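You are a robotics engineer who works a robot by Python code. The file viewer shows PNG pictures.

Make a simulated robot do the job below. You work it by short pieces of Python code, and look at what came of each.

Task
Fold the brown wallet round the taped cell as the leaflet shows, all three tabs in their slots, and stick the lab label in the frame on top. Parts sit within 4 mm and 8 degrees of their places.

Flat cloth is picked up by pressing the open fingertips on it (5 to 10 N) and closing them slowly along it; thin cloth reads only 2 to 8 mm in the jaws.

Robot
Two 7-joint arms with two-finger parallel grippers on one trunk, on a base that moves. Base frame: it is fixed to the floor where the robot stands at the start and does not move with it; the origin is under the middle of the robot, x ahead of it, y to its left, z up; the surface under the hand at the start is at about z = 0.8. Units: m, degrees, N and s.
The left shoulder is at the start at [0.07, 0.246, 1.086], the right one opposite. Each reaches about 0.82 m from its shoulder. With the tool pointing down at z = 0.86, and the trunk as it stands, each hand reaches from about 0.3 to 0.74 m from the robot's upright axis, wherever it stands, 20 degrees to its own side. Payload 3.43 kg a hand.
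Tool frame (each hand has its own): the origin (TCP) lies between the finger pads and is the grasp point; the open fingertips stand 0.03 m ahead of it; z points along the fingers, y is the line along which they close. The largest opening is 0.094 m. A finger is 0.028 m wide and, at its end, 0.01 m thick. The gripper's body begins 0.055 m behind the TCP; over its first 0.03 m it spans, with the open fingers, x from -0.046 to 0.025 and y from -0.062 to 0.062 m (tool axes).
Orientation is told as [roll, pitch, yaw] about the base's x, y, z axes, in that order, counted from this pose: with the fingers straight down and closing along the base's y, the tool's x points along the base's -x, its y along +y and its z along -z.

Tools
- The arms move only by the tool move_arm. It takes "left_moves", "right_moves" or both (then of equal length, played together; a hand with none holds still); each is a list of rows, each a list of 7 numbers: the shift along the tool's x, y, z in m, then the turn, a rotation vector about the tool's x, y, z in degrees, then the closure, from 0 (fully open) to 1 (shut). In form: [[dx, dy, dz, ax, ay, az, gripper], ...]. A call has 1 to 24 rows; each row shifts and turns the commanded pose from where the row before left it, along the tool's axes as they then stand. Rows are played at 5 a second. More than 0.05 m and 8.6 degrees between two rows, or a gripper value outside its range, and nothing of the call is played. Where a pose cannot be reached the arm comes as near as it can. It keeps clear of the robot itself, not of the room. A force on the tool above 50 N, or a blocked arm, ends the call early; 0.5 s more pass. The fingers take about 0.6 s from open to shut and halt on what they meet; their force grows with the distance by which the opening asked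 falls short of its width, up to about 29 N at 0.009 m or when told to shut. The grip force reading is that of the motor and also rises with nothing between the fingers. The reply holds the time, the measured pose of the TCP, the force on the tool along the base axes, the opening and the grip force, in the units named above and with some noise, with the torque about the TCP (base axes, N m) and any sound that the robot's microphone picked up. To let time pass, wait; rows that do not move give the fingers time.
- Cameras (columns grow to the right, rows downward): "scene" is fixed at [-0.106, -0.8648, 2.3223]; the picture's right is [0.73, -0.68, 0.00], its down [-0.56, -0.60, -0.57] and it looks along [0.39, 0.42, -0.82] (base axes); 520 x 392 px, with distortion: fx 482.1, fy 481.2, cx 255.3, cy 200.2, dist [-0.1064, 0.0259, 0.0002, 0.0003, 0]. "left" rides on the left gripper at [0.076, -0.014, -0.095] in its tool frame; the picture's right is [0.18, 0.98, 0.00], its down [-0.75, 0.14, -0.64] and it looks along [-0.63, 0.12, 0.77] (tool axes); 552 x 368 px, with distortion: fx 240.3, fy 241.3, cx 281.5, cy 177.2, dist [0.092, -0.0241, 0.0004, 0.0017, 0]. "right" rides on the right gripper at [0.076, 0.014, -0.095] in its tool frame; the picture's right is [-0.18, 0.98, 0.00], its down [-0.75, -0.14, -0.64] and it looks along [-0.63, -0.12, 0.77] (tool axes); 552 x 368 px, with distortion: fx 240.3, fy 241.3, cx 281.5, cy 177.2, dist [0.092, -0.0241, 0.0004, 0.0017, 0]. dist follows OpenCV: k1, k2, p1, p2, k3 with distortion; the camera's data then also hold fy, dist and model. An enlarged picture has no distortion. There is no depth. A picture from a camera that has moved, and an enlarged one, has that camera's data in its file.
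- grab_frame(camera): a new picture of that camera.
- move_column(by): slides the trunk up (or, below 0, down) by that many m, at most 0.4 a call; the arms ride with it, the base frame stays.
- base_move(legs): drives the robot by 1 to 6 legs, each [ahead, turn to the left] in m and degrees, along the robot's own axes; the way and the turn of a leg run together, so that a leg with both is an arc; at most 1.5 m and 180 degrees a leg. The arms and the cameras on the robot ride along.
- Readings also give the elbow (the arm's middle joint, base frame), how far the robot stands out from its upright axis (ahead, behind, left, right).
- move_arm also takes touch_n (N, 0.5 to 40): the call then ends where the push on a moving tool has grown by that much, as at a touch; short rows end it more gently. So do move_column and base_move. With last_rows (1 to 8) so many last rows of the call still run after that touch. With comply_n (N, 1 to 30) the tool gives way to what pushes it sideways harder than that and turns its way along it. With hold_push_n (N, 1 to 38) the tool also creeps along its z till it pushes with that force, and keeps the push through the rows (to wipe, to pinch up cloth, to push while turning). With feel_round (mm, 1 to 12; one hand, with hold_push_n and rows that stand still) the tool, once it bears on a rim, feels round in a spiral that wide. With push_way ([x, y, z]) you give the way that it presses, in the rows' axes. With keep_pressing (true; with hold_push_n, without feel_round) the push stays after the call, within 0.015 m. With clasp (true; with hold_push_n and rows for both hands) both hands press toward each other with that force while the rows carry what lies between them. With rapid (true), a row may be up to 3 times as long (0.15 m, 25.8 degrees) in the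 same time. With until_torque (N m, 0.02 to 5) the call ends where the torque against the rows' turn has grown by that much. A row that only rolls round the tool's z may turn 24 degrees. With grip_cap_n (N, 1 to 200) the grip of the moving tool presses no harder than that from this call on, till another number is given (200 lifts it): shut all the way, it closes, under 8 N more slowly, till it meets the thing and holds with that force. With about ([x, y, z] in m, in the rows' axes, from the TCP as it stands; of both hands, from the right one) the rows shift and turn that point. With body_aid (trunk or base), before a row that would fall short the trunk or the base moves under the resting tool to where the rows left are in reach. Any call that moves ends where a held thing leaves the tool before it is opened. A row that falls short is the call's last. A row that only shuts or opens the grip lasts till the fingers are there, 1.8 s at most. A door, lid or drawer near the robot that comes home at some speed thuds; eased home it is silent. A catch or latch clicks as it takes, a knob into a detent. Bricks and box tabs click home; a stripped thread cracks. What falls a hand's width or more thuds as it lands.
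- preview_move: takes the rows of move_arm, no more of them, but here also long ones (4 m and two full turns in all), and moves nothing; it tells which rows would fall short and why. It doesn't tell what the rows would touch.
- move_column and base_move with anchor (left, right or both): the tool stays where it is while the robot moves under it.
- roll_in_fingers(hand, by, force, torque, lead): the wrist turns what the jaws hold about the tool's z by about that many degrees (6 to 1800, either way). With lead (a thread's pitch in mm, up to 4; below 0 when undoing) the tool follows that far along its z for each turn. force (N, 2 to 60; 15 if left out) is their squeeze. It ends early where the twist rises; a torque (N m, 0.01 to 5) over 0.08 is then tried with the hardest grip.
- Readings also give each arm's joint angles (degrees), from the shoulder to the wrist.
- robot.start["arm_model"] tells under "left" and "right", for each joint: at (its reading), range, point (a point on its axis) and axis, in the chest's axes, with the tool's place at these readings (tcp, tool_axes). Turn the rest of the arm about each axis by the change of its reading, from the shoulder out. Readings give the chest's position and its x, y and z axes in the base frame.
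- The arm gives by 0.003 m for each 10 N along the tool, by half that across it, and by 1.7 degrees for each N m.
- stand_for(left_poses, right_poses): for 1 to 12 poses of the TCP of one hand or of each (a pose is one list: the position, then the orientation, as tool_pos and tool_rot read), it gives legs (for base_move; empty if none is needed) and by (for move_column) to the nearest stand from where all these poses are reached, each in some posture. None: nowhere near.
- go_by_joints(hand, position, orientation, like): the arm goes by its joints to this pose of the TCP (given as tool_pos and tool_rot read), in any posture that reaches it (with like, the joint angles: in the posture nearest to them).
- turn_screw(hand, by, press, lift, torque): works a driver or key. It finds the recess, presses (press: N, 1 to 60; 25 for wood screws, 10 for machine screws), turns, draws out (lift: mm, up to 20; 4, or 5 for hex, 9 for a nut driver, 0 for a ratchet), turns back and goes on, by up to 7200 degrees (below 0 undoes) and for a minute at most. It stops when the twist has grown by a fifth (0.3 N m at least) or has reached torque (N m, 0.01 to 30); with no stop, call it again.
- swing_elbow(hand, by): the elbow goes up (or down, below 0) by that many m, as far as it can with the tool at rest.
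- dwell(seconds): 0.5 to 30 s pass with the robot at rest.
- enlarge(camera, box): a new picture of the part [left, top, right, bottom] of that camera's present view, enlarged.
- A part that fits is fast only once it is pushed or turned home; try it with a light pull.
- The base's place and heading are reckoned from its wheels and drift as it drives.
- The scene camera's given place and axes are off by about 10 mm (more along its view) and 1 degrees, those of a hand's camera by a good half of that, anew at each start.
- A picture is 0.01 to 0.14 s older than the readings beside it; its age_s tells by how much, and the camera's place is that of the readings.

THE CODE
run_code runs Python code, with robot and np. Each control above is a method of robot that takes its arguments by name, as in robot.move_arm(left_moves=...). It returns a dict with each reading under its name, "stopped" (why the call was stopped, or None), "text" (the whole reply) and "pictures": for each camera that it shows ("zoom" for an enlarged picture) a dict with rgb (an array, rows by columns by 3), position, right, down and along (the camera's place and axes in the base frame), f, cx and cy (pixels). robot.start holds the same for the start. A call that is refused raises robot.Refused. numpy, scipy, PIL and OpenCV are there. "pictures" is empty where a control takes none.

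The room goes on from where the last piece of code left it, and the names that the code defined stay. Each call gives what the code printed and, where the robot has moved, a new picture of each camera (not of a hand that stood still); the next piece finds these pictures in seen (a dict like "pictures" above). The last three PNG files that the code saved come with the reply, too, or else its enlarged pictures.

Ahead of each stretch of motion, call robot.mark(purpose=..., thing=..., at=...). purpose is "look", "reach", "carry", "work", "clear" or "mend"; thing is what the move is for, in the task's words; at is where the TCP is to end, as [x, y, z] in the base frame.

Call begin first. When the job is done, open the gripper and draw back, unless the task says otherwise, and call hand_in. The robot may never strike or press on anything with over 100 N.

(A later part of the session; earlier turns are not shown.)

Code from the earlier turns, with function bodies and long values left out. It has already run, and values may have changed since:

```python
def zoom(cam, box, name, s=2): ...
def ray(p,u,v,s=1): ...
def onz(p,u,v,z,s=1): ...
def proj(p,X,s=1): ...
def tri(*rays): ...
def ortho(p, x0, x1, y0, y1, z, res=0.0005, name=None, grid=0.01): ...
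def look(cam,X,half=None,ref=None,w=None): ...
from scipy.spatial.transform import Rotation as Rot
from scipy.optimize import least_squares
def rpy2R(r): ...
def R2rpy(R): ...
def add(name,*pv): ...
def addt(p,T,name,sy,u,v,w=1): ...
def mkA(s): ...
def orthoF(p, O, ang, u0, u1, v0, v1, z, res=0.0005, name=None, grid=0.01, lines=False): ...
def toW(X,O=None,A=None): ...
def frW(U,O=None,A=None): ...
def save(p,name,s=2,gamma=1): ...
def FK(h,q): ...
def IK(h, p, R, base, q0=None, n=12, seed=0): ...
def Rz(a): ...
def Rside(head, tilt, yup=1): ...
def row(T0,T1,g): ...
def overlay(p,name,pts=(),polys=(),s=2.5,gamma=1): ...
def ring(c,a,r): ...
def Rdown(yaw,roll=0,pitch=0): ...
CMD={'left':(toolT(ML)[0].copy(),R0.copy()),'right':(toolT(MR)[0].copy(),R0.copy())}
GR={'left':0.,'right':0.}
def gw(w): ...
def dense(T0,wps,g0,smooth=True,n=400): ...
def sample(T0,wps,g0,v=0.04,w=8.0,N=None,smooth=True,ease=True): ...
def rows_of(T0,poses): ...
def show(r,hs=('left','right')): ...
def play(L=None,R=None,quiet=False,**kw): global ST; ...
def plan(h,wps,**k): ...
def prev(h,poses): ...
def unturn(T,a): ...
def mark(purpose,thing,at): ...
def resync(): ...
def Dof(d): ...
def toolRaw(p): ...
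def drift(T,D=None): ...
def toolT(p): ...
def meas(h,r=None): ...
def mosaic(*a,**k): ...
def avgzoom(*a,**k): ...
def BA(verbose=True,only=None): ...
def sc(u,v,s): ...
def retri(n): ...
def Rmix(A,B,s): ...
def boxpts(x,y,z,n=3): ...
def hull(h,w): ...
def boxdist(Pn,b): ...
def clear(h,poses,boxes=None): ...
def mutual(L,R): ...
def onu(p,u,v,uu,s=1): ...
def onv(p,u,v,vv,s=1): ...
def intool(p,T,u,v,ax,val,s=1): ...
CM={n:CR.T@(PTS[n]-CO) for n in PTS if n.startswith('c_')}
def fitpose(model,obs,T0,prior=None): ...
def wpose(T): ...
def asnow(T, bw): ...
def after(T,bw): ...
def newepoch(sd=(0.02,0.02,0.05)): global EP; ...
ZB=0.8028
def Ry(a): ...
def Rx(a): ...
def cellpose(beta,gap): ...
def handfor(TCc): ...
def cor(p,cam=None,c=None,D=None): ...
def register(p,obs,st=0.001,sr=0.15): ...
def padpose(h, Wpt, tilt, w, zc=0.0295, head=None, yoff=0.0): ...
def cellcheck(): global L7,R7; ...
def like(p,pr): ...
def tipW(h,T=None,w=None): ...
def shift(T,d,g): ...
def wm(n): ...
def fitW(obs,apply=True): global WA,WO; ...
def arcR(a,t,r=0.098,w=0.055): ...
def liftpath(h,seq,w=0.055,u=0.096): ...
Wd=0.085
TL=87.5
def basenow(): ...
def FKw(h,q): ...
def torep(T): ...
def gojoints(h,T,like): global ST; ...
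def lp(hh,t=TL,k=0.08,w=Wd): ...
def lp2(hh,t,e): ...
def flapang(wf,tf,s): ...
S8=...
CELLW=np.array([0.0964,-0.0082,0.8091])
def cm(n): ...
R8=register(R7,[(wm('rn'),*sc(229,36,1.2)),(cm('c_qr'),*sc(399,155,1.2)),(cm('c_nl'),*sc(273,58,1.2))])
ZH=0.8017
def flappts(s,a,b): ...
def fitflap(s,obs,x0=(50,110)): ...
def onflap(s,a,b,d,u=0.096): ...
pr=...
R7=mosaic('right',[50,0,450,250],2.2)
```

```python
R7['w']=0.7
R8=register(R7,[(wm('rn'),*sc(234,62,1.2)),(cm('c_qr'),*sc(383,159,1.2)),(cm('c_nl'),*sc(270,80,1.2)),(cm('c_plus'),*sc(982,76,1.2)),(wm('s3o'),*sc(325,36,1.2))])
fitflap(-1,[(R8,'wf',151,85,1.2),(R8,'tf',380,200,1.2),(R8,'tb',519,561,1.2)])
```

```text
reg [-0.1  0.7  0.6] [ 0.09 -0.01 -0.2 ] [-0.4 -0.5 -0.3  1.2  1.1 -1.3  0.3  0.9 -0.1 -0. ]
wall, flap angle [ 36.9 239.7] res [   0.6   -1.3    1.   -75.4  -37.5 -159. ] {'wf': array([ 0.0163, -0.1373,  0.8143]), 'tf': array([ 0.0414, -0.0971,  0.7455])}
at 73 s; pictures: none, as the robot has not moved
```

```python
def fitflap(s,obs):
    f=lambda x:np.concatenate([(proj(cor(p),frW(flappts(s,*x)[n]),sc_)[0]-[u,v])/sc_ for p,n,u,v,sc_ in obs])
    r=min((least_squares(f,x0,bounds=([-10,-10],[160,200])) for x0 in ((20,30),(50,110),(60,140),(90,170))),key=lambda r:r.cost)
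    print('wall, flap angle',r.x.round(1),'res',r.fun.round(1),{k:np.round(v,4) for k,v in flappts(s,*r.x).items() if k[1]=='f'}); return r.x
fitflap(-1,[(R8,'wf',151,85,1.2),(R8,'tf',380,200,1.2),(R8,'tb',519,561,1.2)])
```

```text
wall, flap angle [ 19.8 131.9] res [-2.4 -1.3 -0.2  0.7  0.5 -0.5] {'wf': array([ 0.0163, -0.1403,  0.8088]), 'tf': array([ 0.0414, -0.087 ,  0.8681])}
at 73 s; pictures: none, as the robot has not moved
```

```python
def wallpose(h,a,t,w=0.094,zc=0.0265,r=0.0222,u=0.096):
    s=-1 if h=='right' else 1; ar=np.radians(a)
    return padpose(h,[u,s*(0.1205+r*np.cos(ar)+0.0012*np.sin(ar)),ZH+r*np.sin(ar)-0.0012*np.cos(ar)],t,w,zc)
pr=plan('right',[padpose('right',[0.096,-0.135,0.838],76,0.094),padpose('right',[0.096,-0.148,0.812],74,0.094),padpose('right',[0.096,-0.147,0.8042],74,0.094)],v=0.014,w=4)
cl=CMD['left']; pl=[shift(cl,[0,0,-min(0.002,0.0005*(i+1))],GR['left']) for i in range(len(pr))]
clear('right',pr); a=prev('right',pr)
if 'every row' in a['text']:
    mark('work','right side wall of the wallet',wallpose('right',110,88)[0]); r=play(L=pl,R=pr); print(tipW('right'))
    R7=mosaic('right',[50,0,450,250],2.2); save(R7,'c.png',1.2,0.8)
    S8=mosaic('scene',[270,255,356,330],6); save(S8,'a.png',2)
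```

```text
table {'f+': (29.6, 7), 'f-': (1.0, 7)}
disp {}
leaflet {}
8 rows: every row is in reach
t 75.3 stopped: None base [0.1424, -0.2642, -19.5] chest z 1.0857
  left W [0.0928 0.1736 0.8356] err mm [-0.1 -1.8  3.2] deg [ 0.6 -0.4  0.1] F(W) [ 0.1 -0.1  4.5] M(W) [ 0.16 -0.    0.01] w 0.05 g 0.1 q [152, 18, 8, 135, -37, -26, 58] elb [ 0.47 -0.03  1.32]
  right W [ 0.0982 -0.1091  0.8447] err mm [ 2.3  0.6 -0.8] deg [-0.1  0.1  0.1] F(W) [-0.3  0.3  0.1] M(W) [-0.01  0.03 -0.03] w 0.0938 g 0.0 q [126, 23, 41, 113, -39, -45, 55] elb [ 0.32 -0.69  1.23]
  > left joints allow a turn about the tool's z of: [270.0, -190.0]
  > right joints allow a turn about the tool's z of: [180.0, -260.0]
[ 0.0982 -0.1461  0.8035]
at 75 s; pictures: scene, right, c.png, a.png
```

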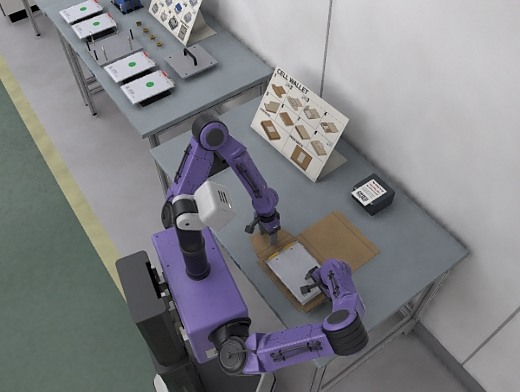

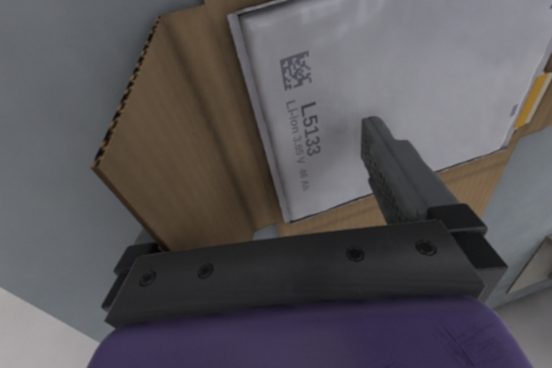

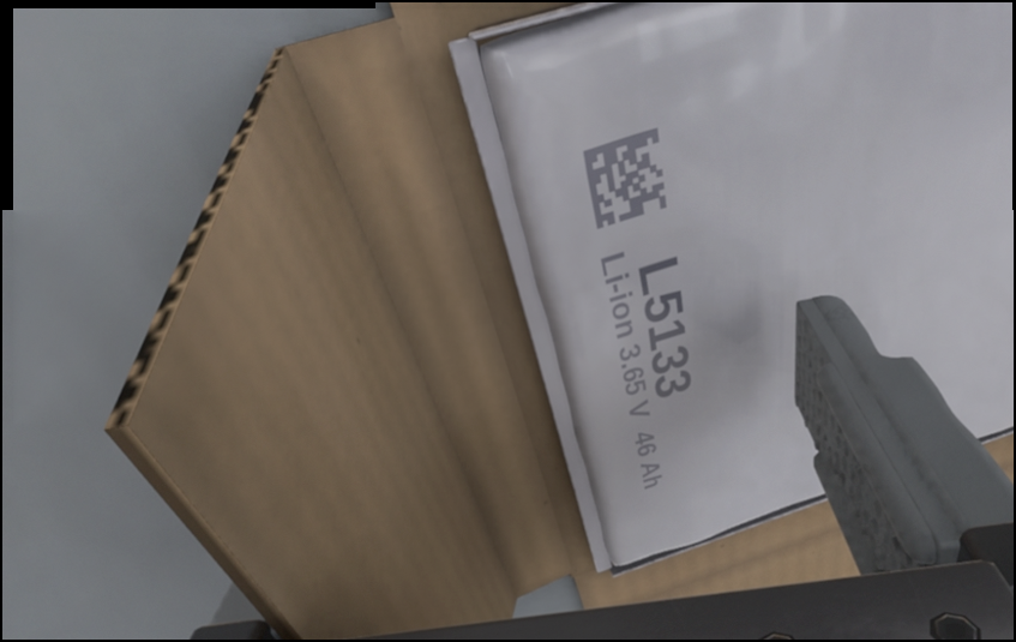

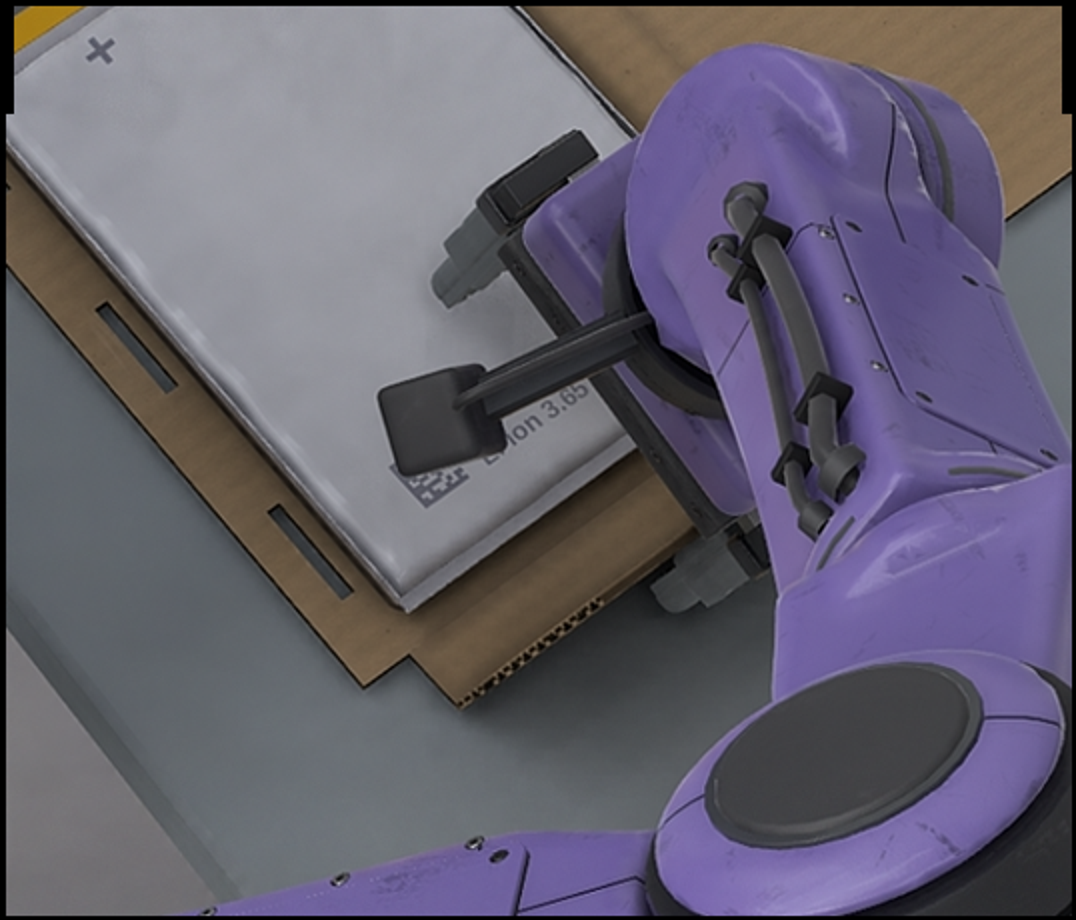

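```python
R7['w']=0.7
R8=register(R7,[(wm('rn'),*sc(398,18,1.2)),(cm('c_qr'),*sc(583,150,1.2)),(cm('c_nl'),*sc(449,43,1.2)),(wm('br'),*sc(571,575,1.2))])
fitflap(-1,[(R8,'wf',282,48,1.2),(R8,'tf',117,429,1.2),(R8,'wb',516,597,1.2),(S8,'wf',459,706,2),(S8,'tf',600,601,2)])
```

```text
reg [-1.5  0.2  1.1] [ 0.02  0.05 -0.08] [-2.5  0.   0.6  1.2  1.9 -2.  -0.8  0.1]
wall, flap angle [ 9.5 74.4] res [-1.5 -0.7 -0.5 -1.  -2.   2.7 -0.7  0.8  0.2 -1.5] {'wf': array([ 0.0163, -0.1412,  0.8052]), 'tf': array([ 0.0414, -0.1626,  0.882 ])}
at 75 s; pictures: none, as the robot has not moved
```

```python
seq=[(12,74,0.0275,0.0235),(15,74,0.027,0.0215),(22,74,0.0265,0.0205),(31,74,0.0265,0.0205),(41,74,0.026,0.0205),(51,75,0.026,0.0205),(60,76,0.026,0.0205),(65,77,0.026,0.0205)]
pr=[wallpose('right',a,t,0.094,zc,rr) for a,t,zc,rr in seq]
r=play(R=pr); print(tipW('right'))
R7=mosaic('right',[50,0,450,250],2.2); save(R7,'c.png',1.2,0.8)
S8=mosaic('scene',[270,255,356,330],6); save(S8,'a.png',2)
```

```text
t 77.4 stopped: None base [0.1424, -0.2642, -19.5] chest z 1.0857
  right W [ 0.0947 -0.0909  0.8552] err mm [-1.4 -0.4 -0.5] deg [ 0.1 -0.   0. ] F(W) [-0.9 -3.2 -0.1] M(W) [-0.07  0.04 -0.02] w 0.094 g 0.6 q [129, 18, 42, 113, -37, -46, 59] elb [ 0.32 -0.66  1.25]
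  > right joints allow a turn about the tool's z of: [170.0, -260.0]
[ 0.0947 -0.13    0.8158]
at 77 s; pictures: scene, right, c.png, a.png
```

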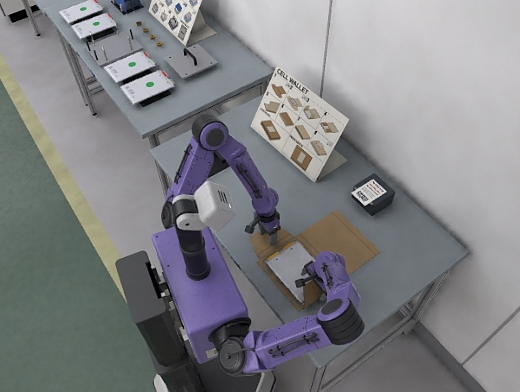

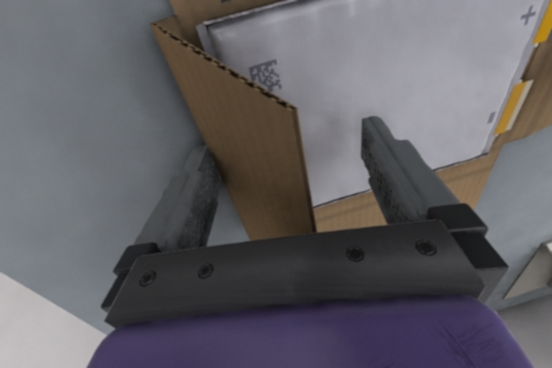

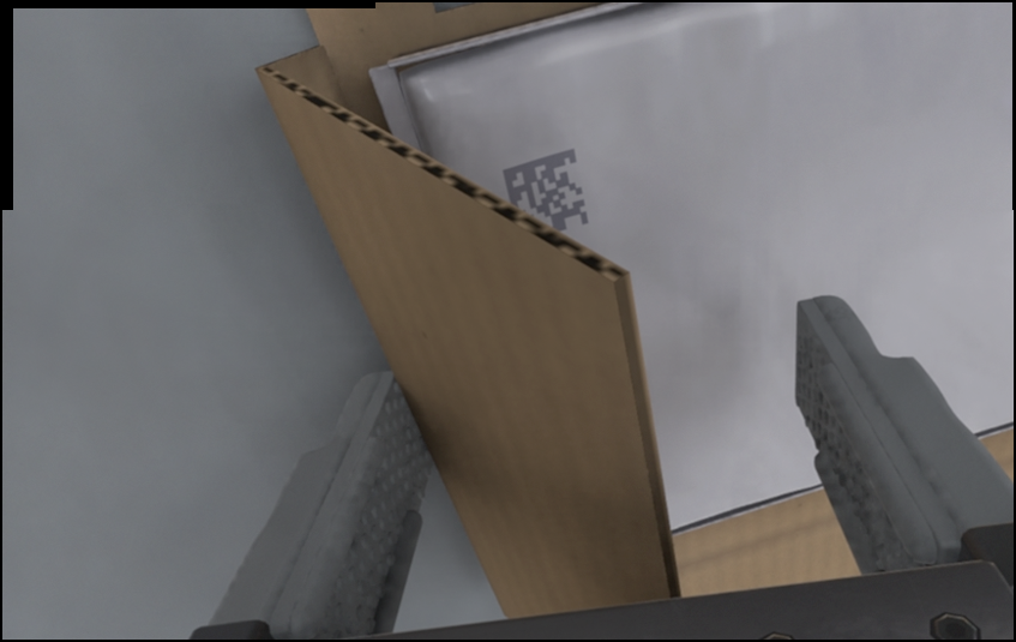

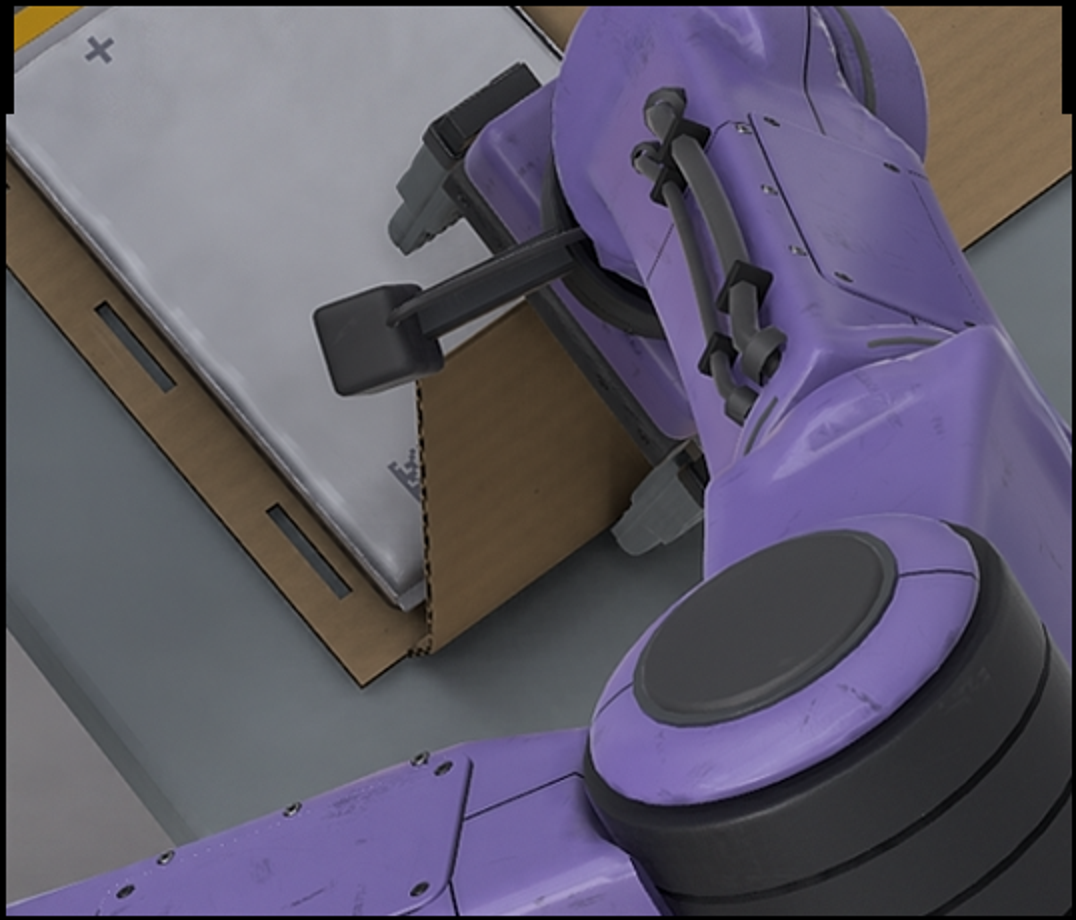

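```python
fitW([(S8,n,*sc(u,v,2)) for n,u,v in (('fr',362,686),('s3o',352,590),('s3i',279,504),('s2l',106,301.5))])
R7['w']=0.7
R8=register(R7,[(wm('rn'),*sc(323,46,1.2)),(cm('c_qr'),*sc(503,170,1.2)),(cm('c_nl'),*sc(369,69,1.2))])
fitflap(-1,[(R8,'wf',264,69,1.2),(R8,'tf',622,275,1.2),(S8,'wf',429,653,2)])
pr=[wallpose('right',a,t,0.094,0.0295,rr) for a,t,rr in ((66,78,0.0173),(76,80,0.0173),(87,82,0.0173),(98,84,0.0173),(108,86,0.0173),(115,87,0.0173))]
r=play(R=pr); print(tipW('right'))
R7=mosaic('right',[50,0,450,250],2.2); save(R7,'c.png',1.2,0.8)
S8=mosaic('scene',[270,255,356,330],6); save(S8,'a.png',2)
```

```text
wallet moved [-0.2  0.7  0. ] 0.04 res [-0.  -0.5  0.1  0.3 -0.3 -0.   0.2  0.2]
reg [-0.3  0.4  0.4] [ 0.02  0.01 -0.01] [-2.   0.2  0.2  0.7  1.8 -1.1]
wall, flap angle [ 66.8 122.3] res [-1.5 -2.1  0.3  0.4  0.7 -2.1] {'wf': array([ 0.0163, -0.1288,  0.821 ]), 'tf': array([ 0.0414, -0.0862,  0.8884])}
t 79.0 stopped: None base [0.1424, -0.2642, -19.5] chest z 1.0857
  right W [ 0.096  -0.0695  0.8511] err mm [-0.1 -0.6  1.3] deg [-0.1 -0.1  0.1] F(W) [-0.6 -2.3  0.2] M(W) [-0.07  0.02 -0.02] w 0.0938 g 0.5 q [131, 5, 42, 109, -35, -50, 67] elb [ 0.34 -0.6   1.26]
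  > right joints allow a turn about the tool's z of: [110.0, -270.0]
[ 0.0961 -0.1149  0.8193]
at 79 s; pictures: scene, right, c.png, a.png
```

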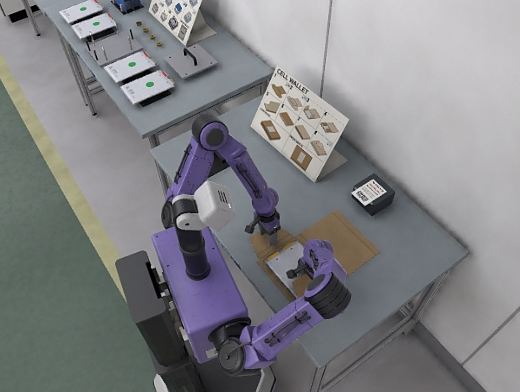

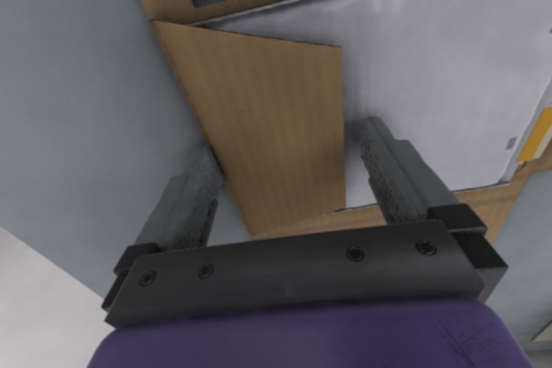

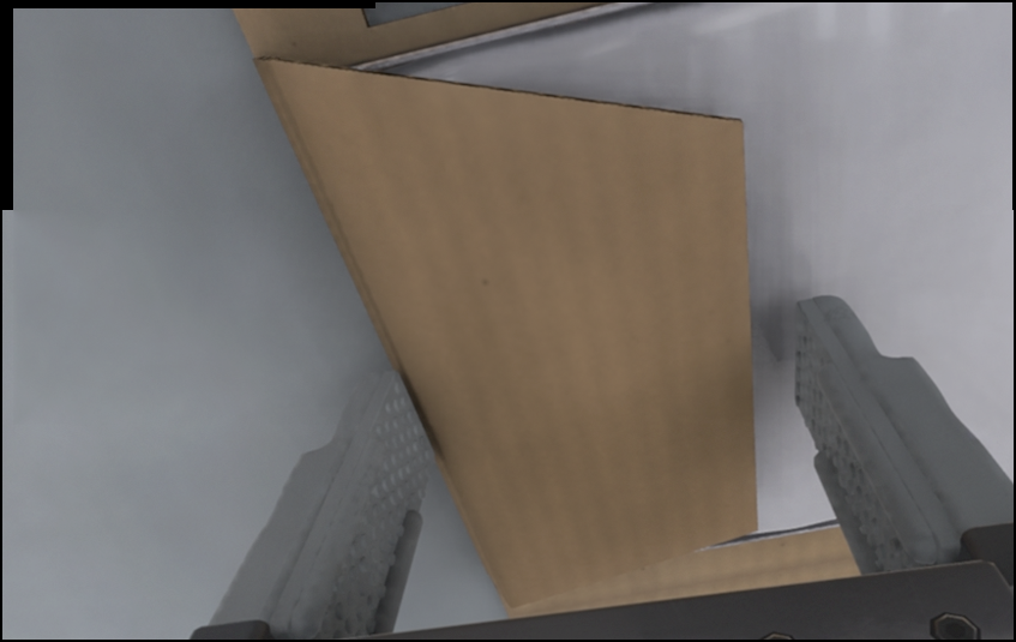

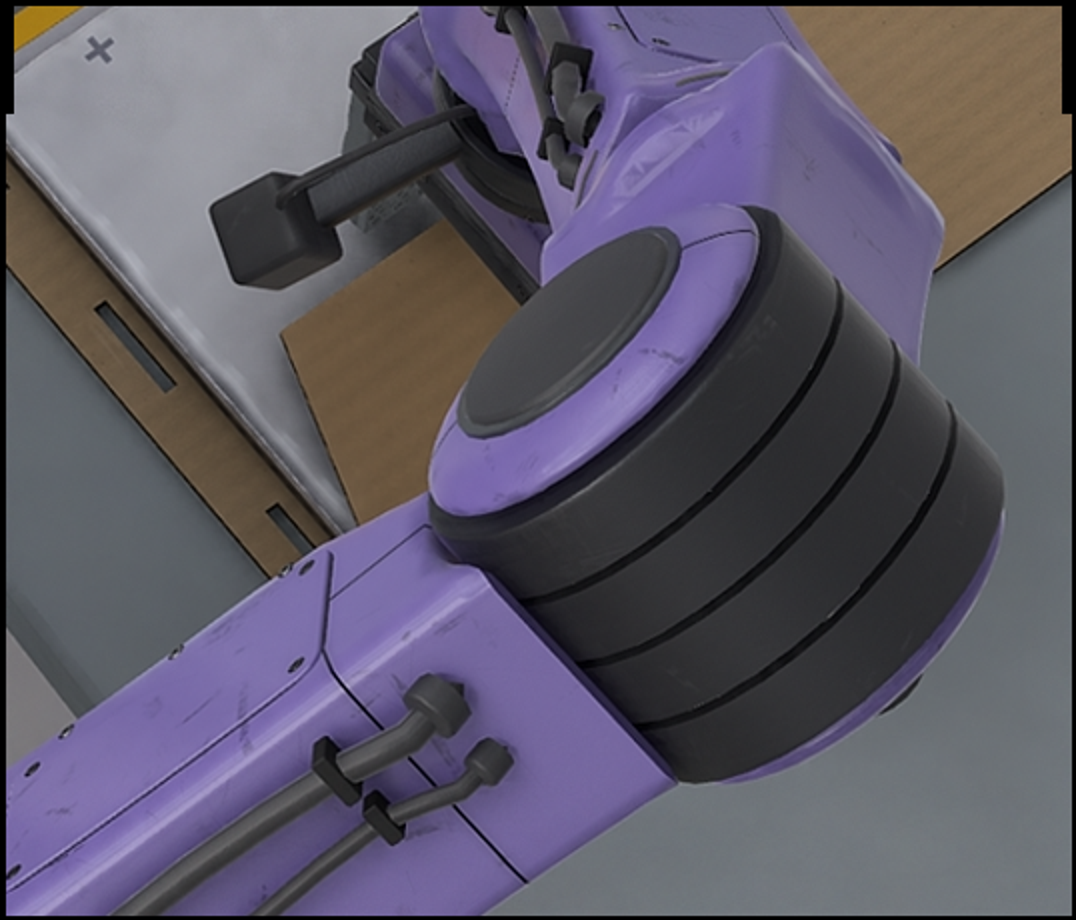

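```python
R7['w']=0.7
R8=register(R7,[(wm('s3o'),*sc(367,27,1.2))])
fitflap(-1,[(R8,'wf',272,60,1.2),(R8,'tf',742,122,1.2),(R8,'tb',758,530,1.2),(S8,'tf',280,334,2)])
pl=plan('left',[padpose('left',[0.094,0.203,0.809],85.5,0.06),padpose('left',[0.096,0.222,0.808],TL,Wd),padpose('left',[0.096,0.2265,0.804],TL,Wd)],N=7)
pl+=[pl[-1]]
pr=plan('right',[wallpose('right',85,75,0.094,0.0295,0.0165)],N=8)
a=prev('left',pl);b=prev('right',pr)
if 'every row' in a['text'] and 'every row' in b['text']:
    mark('reach','left side flap of the wallet',pl[-1][0]); r=play(L=pl,R=pr); print(tipW('left'))
    La=avgzoom('left',[290,20,450,220],1); save(La,'a.png',2,0.8); print(tipW('left',toolT(La)))
    S8=mosaic('scene',[245,225,355,330],6); save(S8,'b.png',1.5)
```

```text
reg [-1.4  0.2 -0.1] [ 0.02  0.05 -0.01] [ 0.  -0.2]
wall, flap angle [119.3 174.5] res [ 0.8 -1.9 -0.5  0.4 -1.7  0.2  0.2 -0.2] {'wf': array([ 0.0163, -0.1102,  0.82  ]), 'tf': array([ 0.0414, -0.0309,  0.8277])}
8 rows: every row is in reach
8 rows: every row is in reach
t 80.9 stopped: None base [0.1424, -0.2642, -19.5] chest z 1.0854
  left W [0.0977 0.1867 0.8353] err mm [ 1.9  1.1 -0. ] deg [ 0.5 -0.2  0.2] F(W) [-0.6 -0.1  0.5] M(W) [ 0.01 -0.01  0.01] w 0.0847 g 0.0 q [152, 17, 7, 135, -36, -27, 58] elb [ 0.46 -0.03  1.32]
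  right W [ 0.0971 -0.0852  0.8595] err mm [1.1 0.  0.8] deg [-0.  -0.1  0.2] F(W) [-1.  -1.1  0. ] M(W) [-0.02 -0.02 -0.01] w 0.0937 g 0.8 q [128, 19, 43, 113, -36, -45, 58] elb [ 0.32 -0.67  1.24]
  > left joints allow a turn about the tool's z of: [270.0, -190.0]
  > right joints allow a turn about the tool's z of: [170.0, -260.0]
[0.0977 0.228  0.8043]
[0.0969 0.2271 0.8046]
at 81 s; pictures: scene, right, left, a.png, b.png
```

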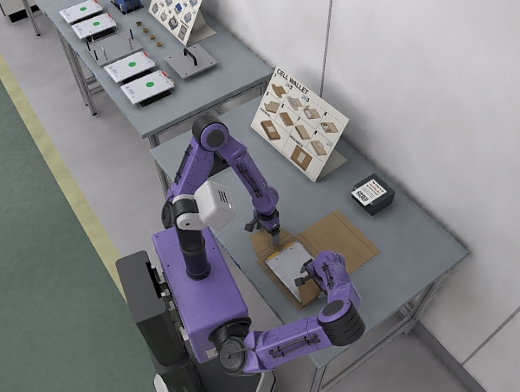

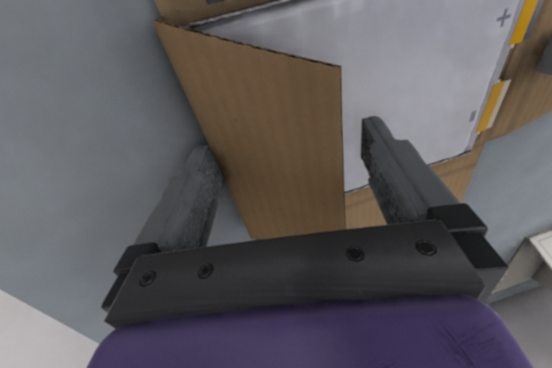

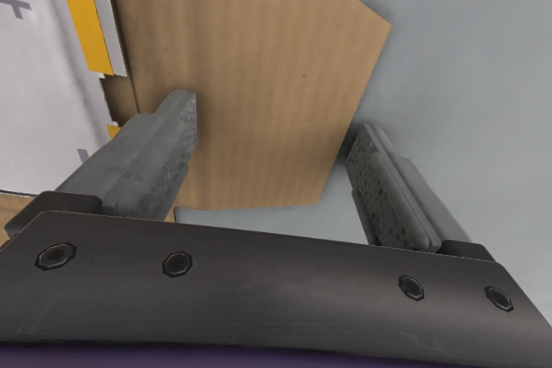

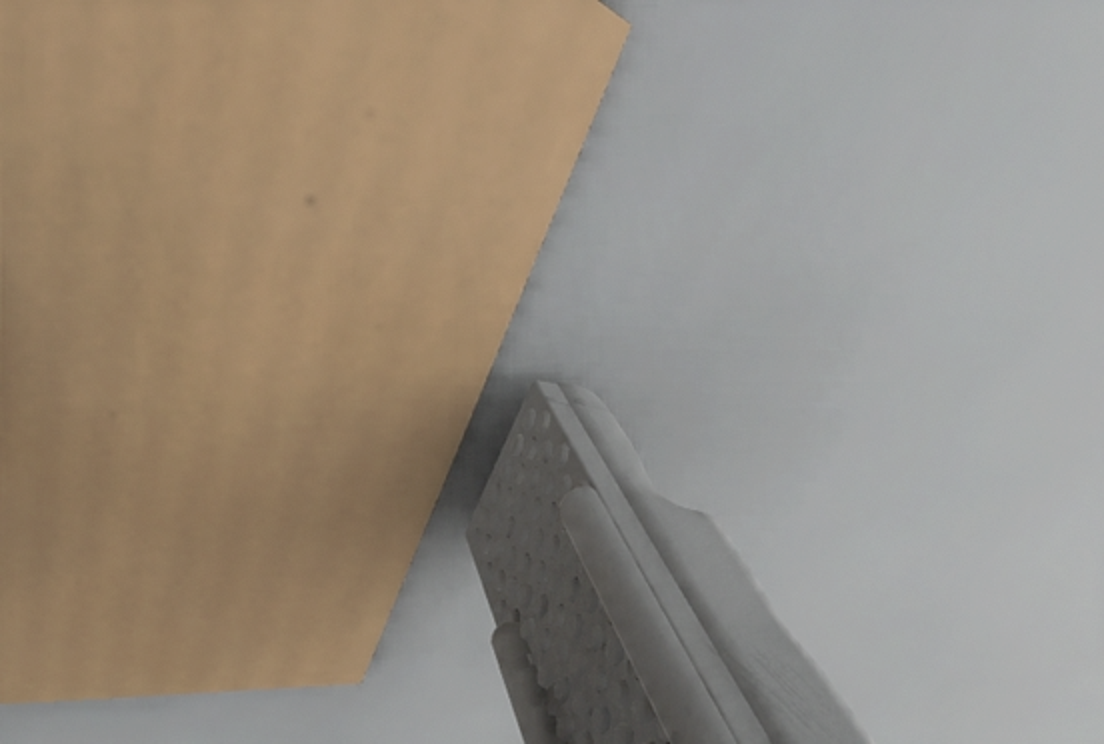

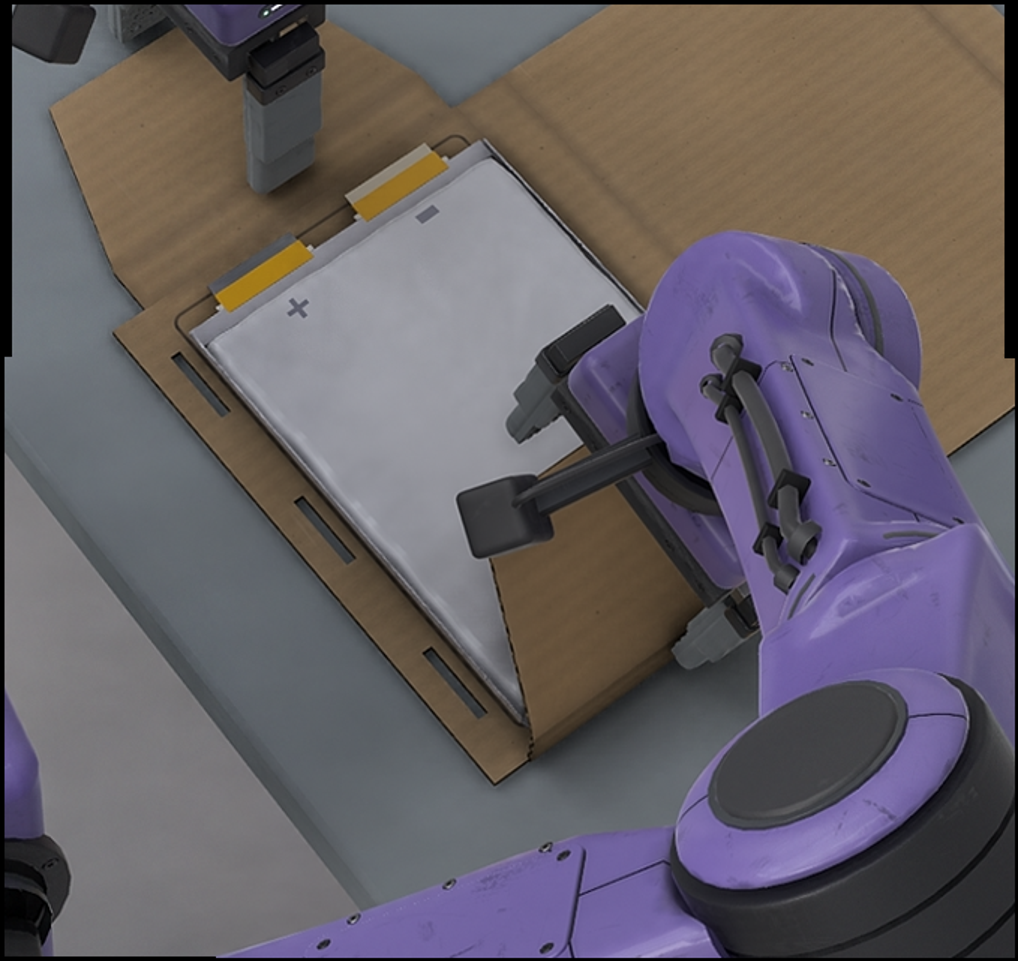

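```python
fitW([(S8,n,*sc(u,v,1.5)) for n,u,v in (('fl',112,332),('fr',496,783),('ltf',48,108),('bl',452,107))])
T=toolT(La);q=cor(La);tp=tipW('left',T)
print(toW(onz(q,538,382,tp[2],2)),toW(onz(q,467,534,tp[2],2)),[toW(onz(q,*uv,ZB,2)) for uv in ((631,22),(363,683))])
print(np.degrees(Rot.from_matrix(T[1]@CMD['left'][1].T).as_rotvec()),T[0]-CMD['left'][0])
M=meas('left'); CMD['left']=((T[0]+M[0])/2,Rmix(T[1],M[1],0.5))
TL=87.2
pl=[padpose('left',[0.096,v,z],TL,Wd) for v,z in ((0.2265,0.8025),(0.2255,0.8008),(0.2245,0.8002),(0.223,0.8002),(0.2215,0.8002),(0.2205,0.8002),(0.2205,0.8002),(0.2205,0.8002))]
mark('work','left side flap of the wallet',pl[-1][0]); r=play(L=pl); print(tipW('left'))
La=avgzoom('left',[310,100,420,190],1); save(La,'a.png',1.5,0.8)
```

```text
wallet moved [0.2 1.3 0. ] 0.17 res [ 0.6 -0.3 -0.2 -0.2  0.3  0.3 -0.9  0.3]
[0.0841 0.2269 0.8046] [0.1113 0.2265 0.8046] [array([0.0413, 0.2201, 0.8028]), array([0.1491, 0.2207, 0.8028])]
[ 0.3938 -0.2548  0.1098] [0.001  0.0004 0.0003]
t 82.6 stopped: None base [0.1424, -0.2642, -19.5] chest z 1.0855
  left W [0.0947 0.1789 0.8326] err mm [-1.4 -0.4  0.9] deg [ 0.3 -0.3  0. ] F(W) [ 0.7  3.5 -0.1] M(W) [0.09 0.   0.  ] w 0.0852 g 1.3 q [152, 16, 7, 135, -36, -26, 58] elb [ 0.47 -0.04  1.31]
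  > left joints allow a turn about the tool's z of: [270.0, -190.0]
[0.0948 0.2202 0.8013]
at 83 s; pictures: scene, left, a.png
```

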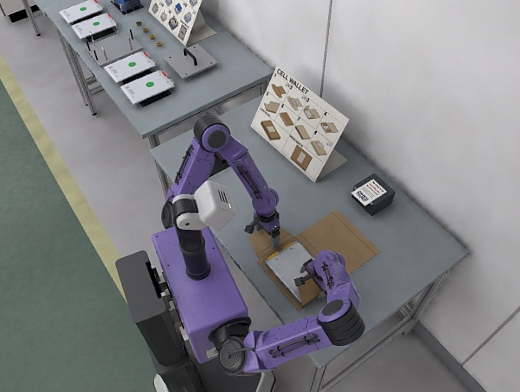

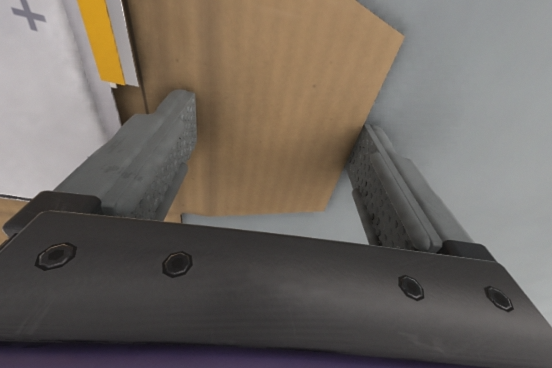

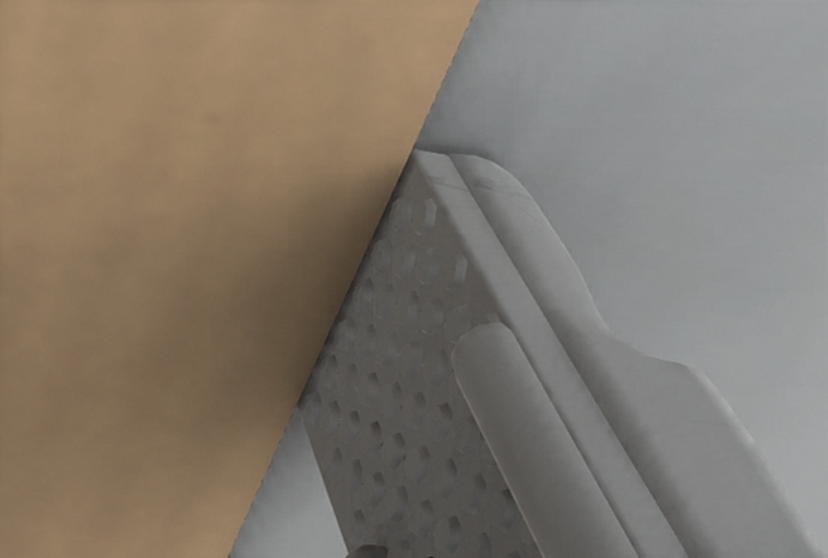

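```python
def lpl(hh,t,e): return padpose('left',[0.096,0.2205-(0.08-np.sqrt(0.08**2-hh**2))-e,0.8002+hh],t,Wd)
pl=[lpl(*x) for x in ((-0.0005,TL,0.0005),(0.001,TL,0.0008),(0.0028,TL,0.001),(0.0055,TL,0.0012),(0.009,TL,0.0014),(0.0125,87,0.0016),(0.016,86,0.0018),(0.020,83.5,0.0021),(0.0245,80,0.0025),(0.029,75,0.003),(0.033,70,0.0036),(0.036,66,0.0044),(0.037,64,0.005))]
a=prev('left',pl)
if 'every row' in a['text']:
    r=play(L=pl); print(tipW('left'))
    S8=mosaic('scene',[245,225,355,330],6); save(S8,'b.png',1.5)
```

```text
13 rows: every row is in reach
t 85.7 stopped: None base [0.1424, -0.2642, -19.5] chest z 1.088
  left W [0.094  0.1795 0.8827] err mm [-2.2 -1.4  0.4] deg [-0.2 -0.2  0. ] F(W) [-1.   0.2  0.2] M(W) [ 0.   -0.01  0.  ] w 0.0843 g 0.0 q [168, 48, -4, 138, -33, -34, 42] elb [0.43 0.13 1.27]
  > left joints allow a turn about the tool's z of: [240.0, -210.0]
[0.0942 0.2043 0.8376]
at 86 s; pictures: scene, left, b.png
```

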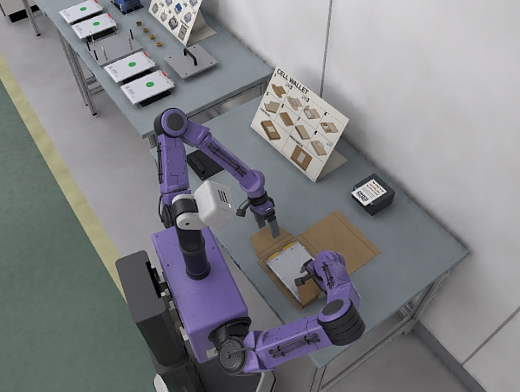

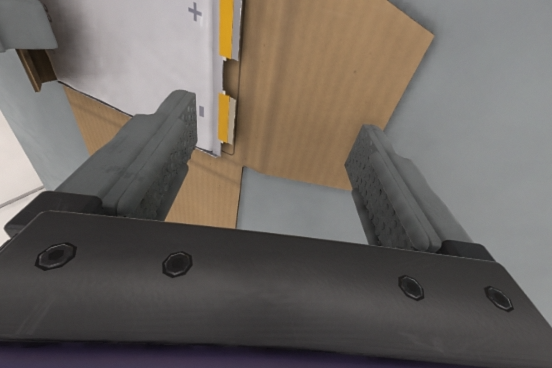

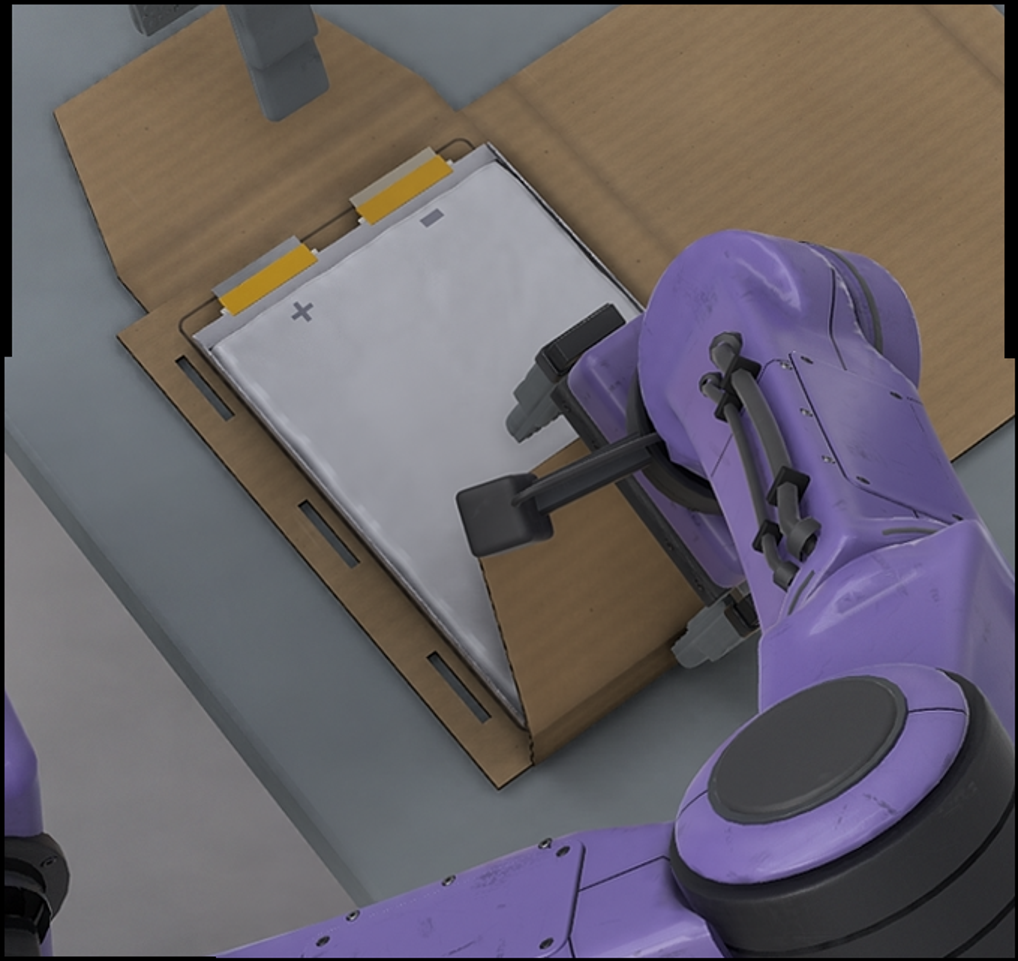

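```python
fitW([(S8,n,*sc(u,v,1.5)) for n,u,v in (('fl',117,336),('fr',500,788),('bl',457,111),('s3o',491,716))])
print(toW(onz(cor(S8),54,113,ZB+0.0004,1.5)))
pl=plan('left',[padpose('left',[0.096,0.2245,0.815],82,Wd),padpose('left',[0.096,0.2265,0.8025],TL,Wd)],N=7)
pl+=[padpose('left',[0.096,v,z],TL,Wd) for v,z in ((0.226,0.8005),(0.225,0.7994),(0.2235,0.7994),(0.222,0.7994),(0.2205,0.7994),(0.220,0.7994),(0.220,0.7994),(0.220,0.7994))]
pr=plan('right',[padpose('right',[0.096,-0.1255,0.812],76,0.094),padpose('right',[0.096,-0.1245,0.8042],78,0.094),padpose('right',[0.096,-0.1228,0.8036],78,0.094)],N=9)
pr+=[pr[-1]]*(len(pl)-len(pr))
a=prev('left',pl);b=prev('right',pr)
if 'every row' in a['text'] and 'every row' in b['text']:
    mark('mend','left side flap of the wallet',pl[-1][0]); r=play(L=pl,R=pr); print(tipW('left'),tipW('right'))
    La=avgzoom('left',[310,100,420,190],1); save(La,'a.png',1.5,0.8)
```

```text
wallet moved [ 0.2 -2.3  0. ] -0.17 res [ 0.4 -0.7 -0.4 -0.2 -0.6  0.3  0.7  0.6]
[0.041  0.2205 0.8032]
15 rows: every row is in reach
15 rows: every row is in reach
t 88.8 stopped: None base [0.1424, -0.2642, -19.5] chest z 1.0882
  left W [0.0963 0.1792 0.8321] err mm [0.3 0.2 1.2] deg [ 0.2 -0.   0.1] F(W) [-1.2  3.7  0.4] M(W) [ 0.13 -0.02  0.06] w 0.0854 g 1.8 q [151, 16, 8, 134, -36, -26, 58] elb [ 0.47 -0.04  1.32]
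  right W [ 0.0954 -0.0829  0.8413] err mm [-0.6  0.1 -0.9] deg [-0.4  0.2  0.1] F(W) [-0.3 -3.7  0.9] M(W) [-0.14  0.   -0.01] w 0.094 g 0.9 q [127, 15, 42, 112, -39, -45, 61] elb [ 0.33 -0.65  1.24]
  > left joints allow a turn about the tool's z of: [270.0, -190.0]
  > right joints allow a turn about the tool's z of: [170.0, -260.0]
[0.0962 0.2205 0.8007] [ 0.0953 -0.123   0.803 ]
at 89 s; pictures: scene, right, left, a.png
```

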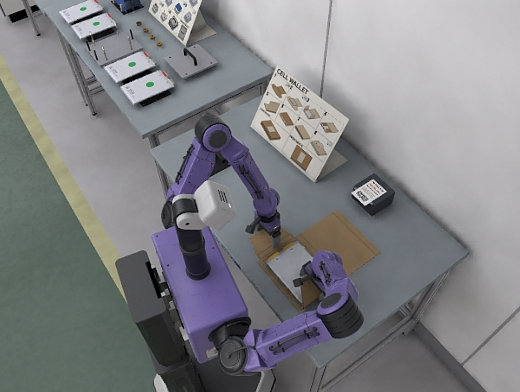

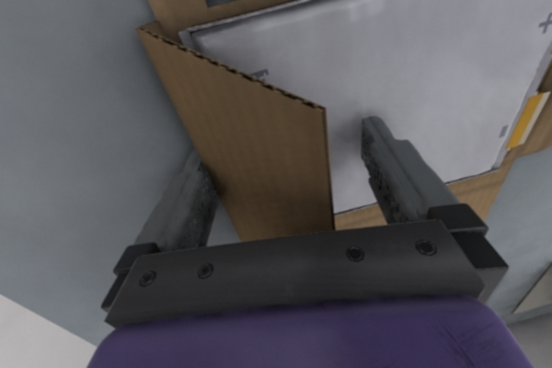

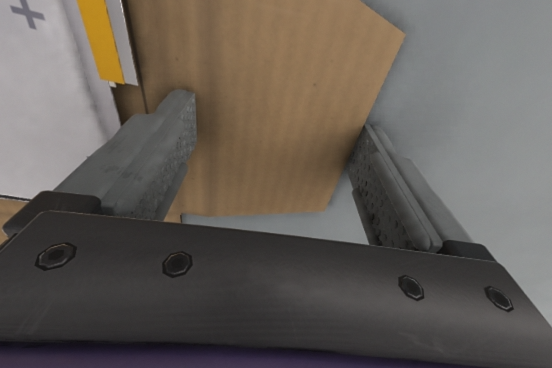

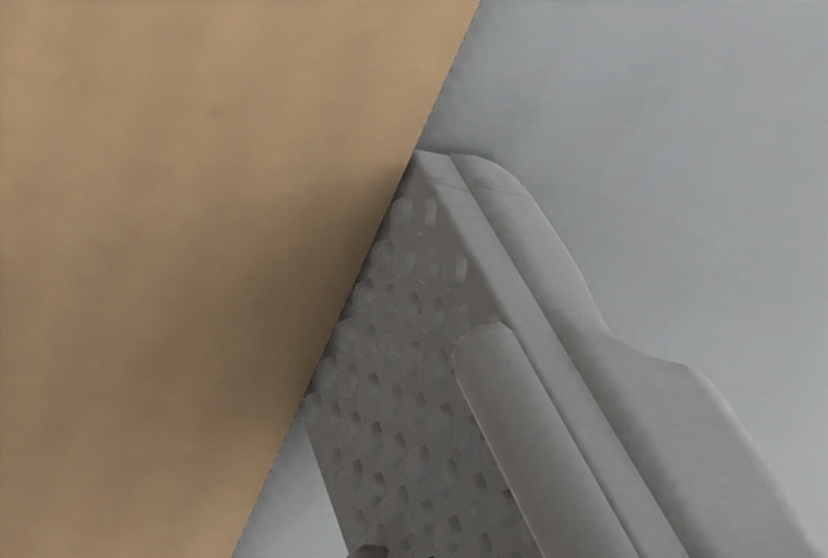

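```python
pl=[padpose('left',[0.096,v,z],TL,Wd) for v,z in ((0.220,0.7984),(0.2194,0.798),(0.2186,0.798),(0.2186,0.798),(0.2186,0.798),(0.2186,0.798))]
mark('work','left side flap of the wallet',pl[-1][0]); r=play(L=pl); print(tipW('left'))
La=avgzoom('left',[310,100,420,190],1); save(La,'a.png',1.5,0.8)
def lpl(hh,t,e): return padpose('left',[0.096,0.2186-(0.08-np.sqrt(0.08**2-max(hh,0)**2))-e,0.7998+hh],t,Wd)
if r['left_grasp_force']>2.0:
    pl=[lpl(*x) for x in ((-0.0008,TL,0.0002),(0.0005,TL,0.0004),(0.002,TL,0.0006),(0.004,TL,0.0008),(0.0065,TL,0.0009),(0.009,TL,0.001),(0.011,TL,0.001),(0.011,TL,0.001))]
    r=play(L=pl); print(tipW('left'))
    La=avgzoom('left',[310,100,420,190],1); save(La,'b.png',1.5,0.8)
```

```text
t 90.1 stopped: None base [0.1424, -0.2642, -19.5] chest z 1.0882
  left W [0.0962 0.1788 0.8316] err mm [0.4 1.2 2.1] deg [ 0.8  0.  -0. ] F(W) [0.2 4.4 5.8] M(W) [ 0.48 -0.04  0.03] w 0.0853 g 2.2 q [151, 15, 8, 134, -36, -26, 58] elb [ 0.47 -0.04  1.32]
  > left joints allow a turn about the tool's z of: [270.0, -190.0]
[0.0962 0.2204 0.8006]
t 91.8 stopped: None base [0.1424, -0.2642, -19.5] chest z 1.0882
  left W [0.0945 0.1773 0.8424] err mm [-1.3  1.6  0.1] deg [ 0.6  0.1 -0. ] F(W) [0.4 7.4 1.3] M(W) [ 0.29 -0.    0.03] w 0.086 g 4.1 q [153, 16, 9, 134, -34, -29, 58] elb [ 0.46 -0.03  1.32]
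  > left joints allow a turn about the tool's z of: [270.0, -180.0]
[0.0944 0.2191 0.8113]
at 92 s; pictures: scene, left, a.png, b.png
```

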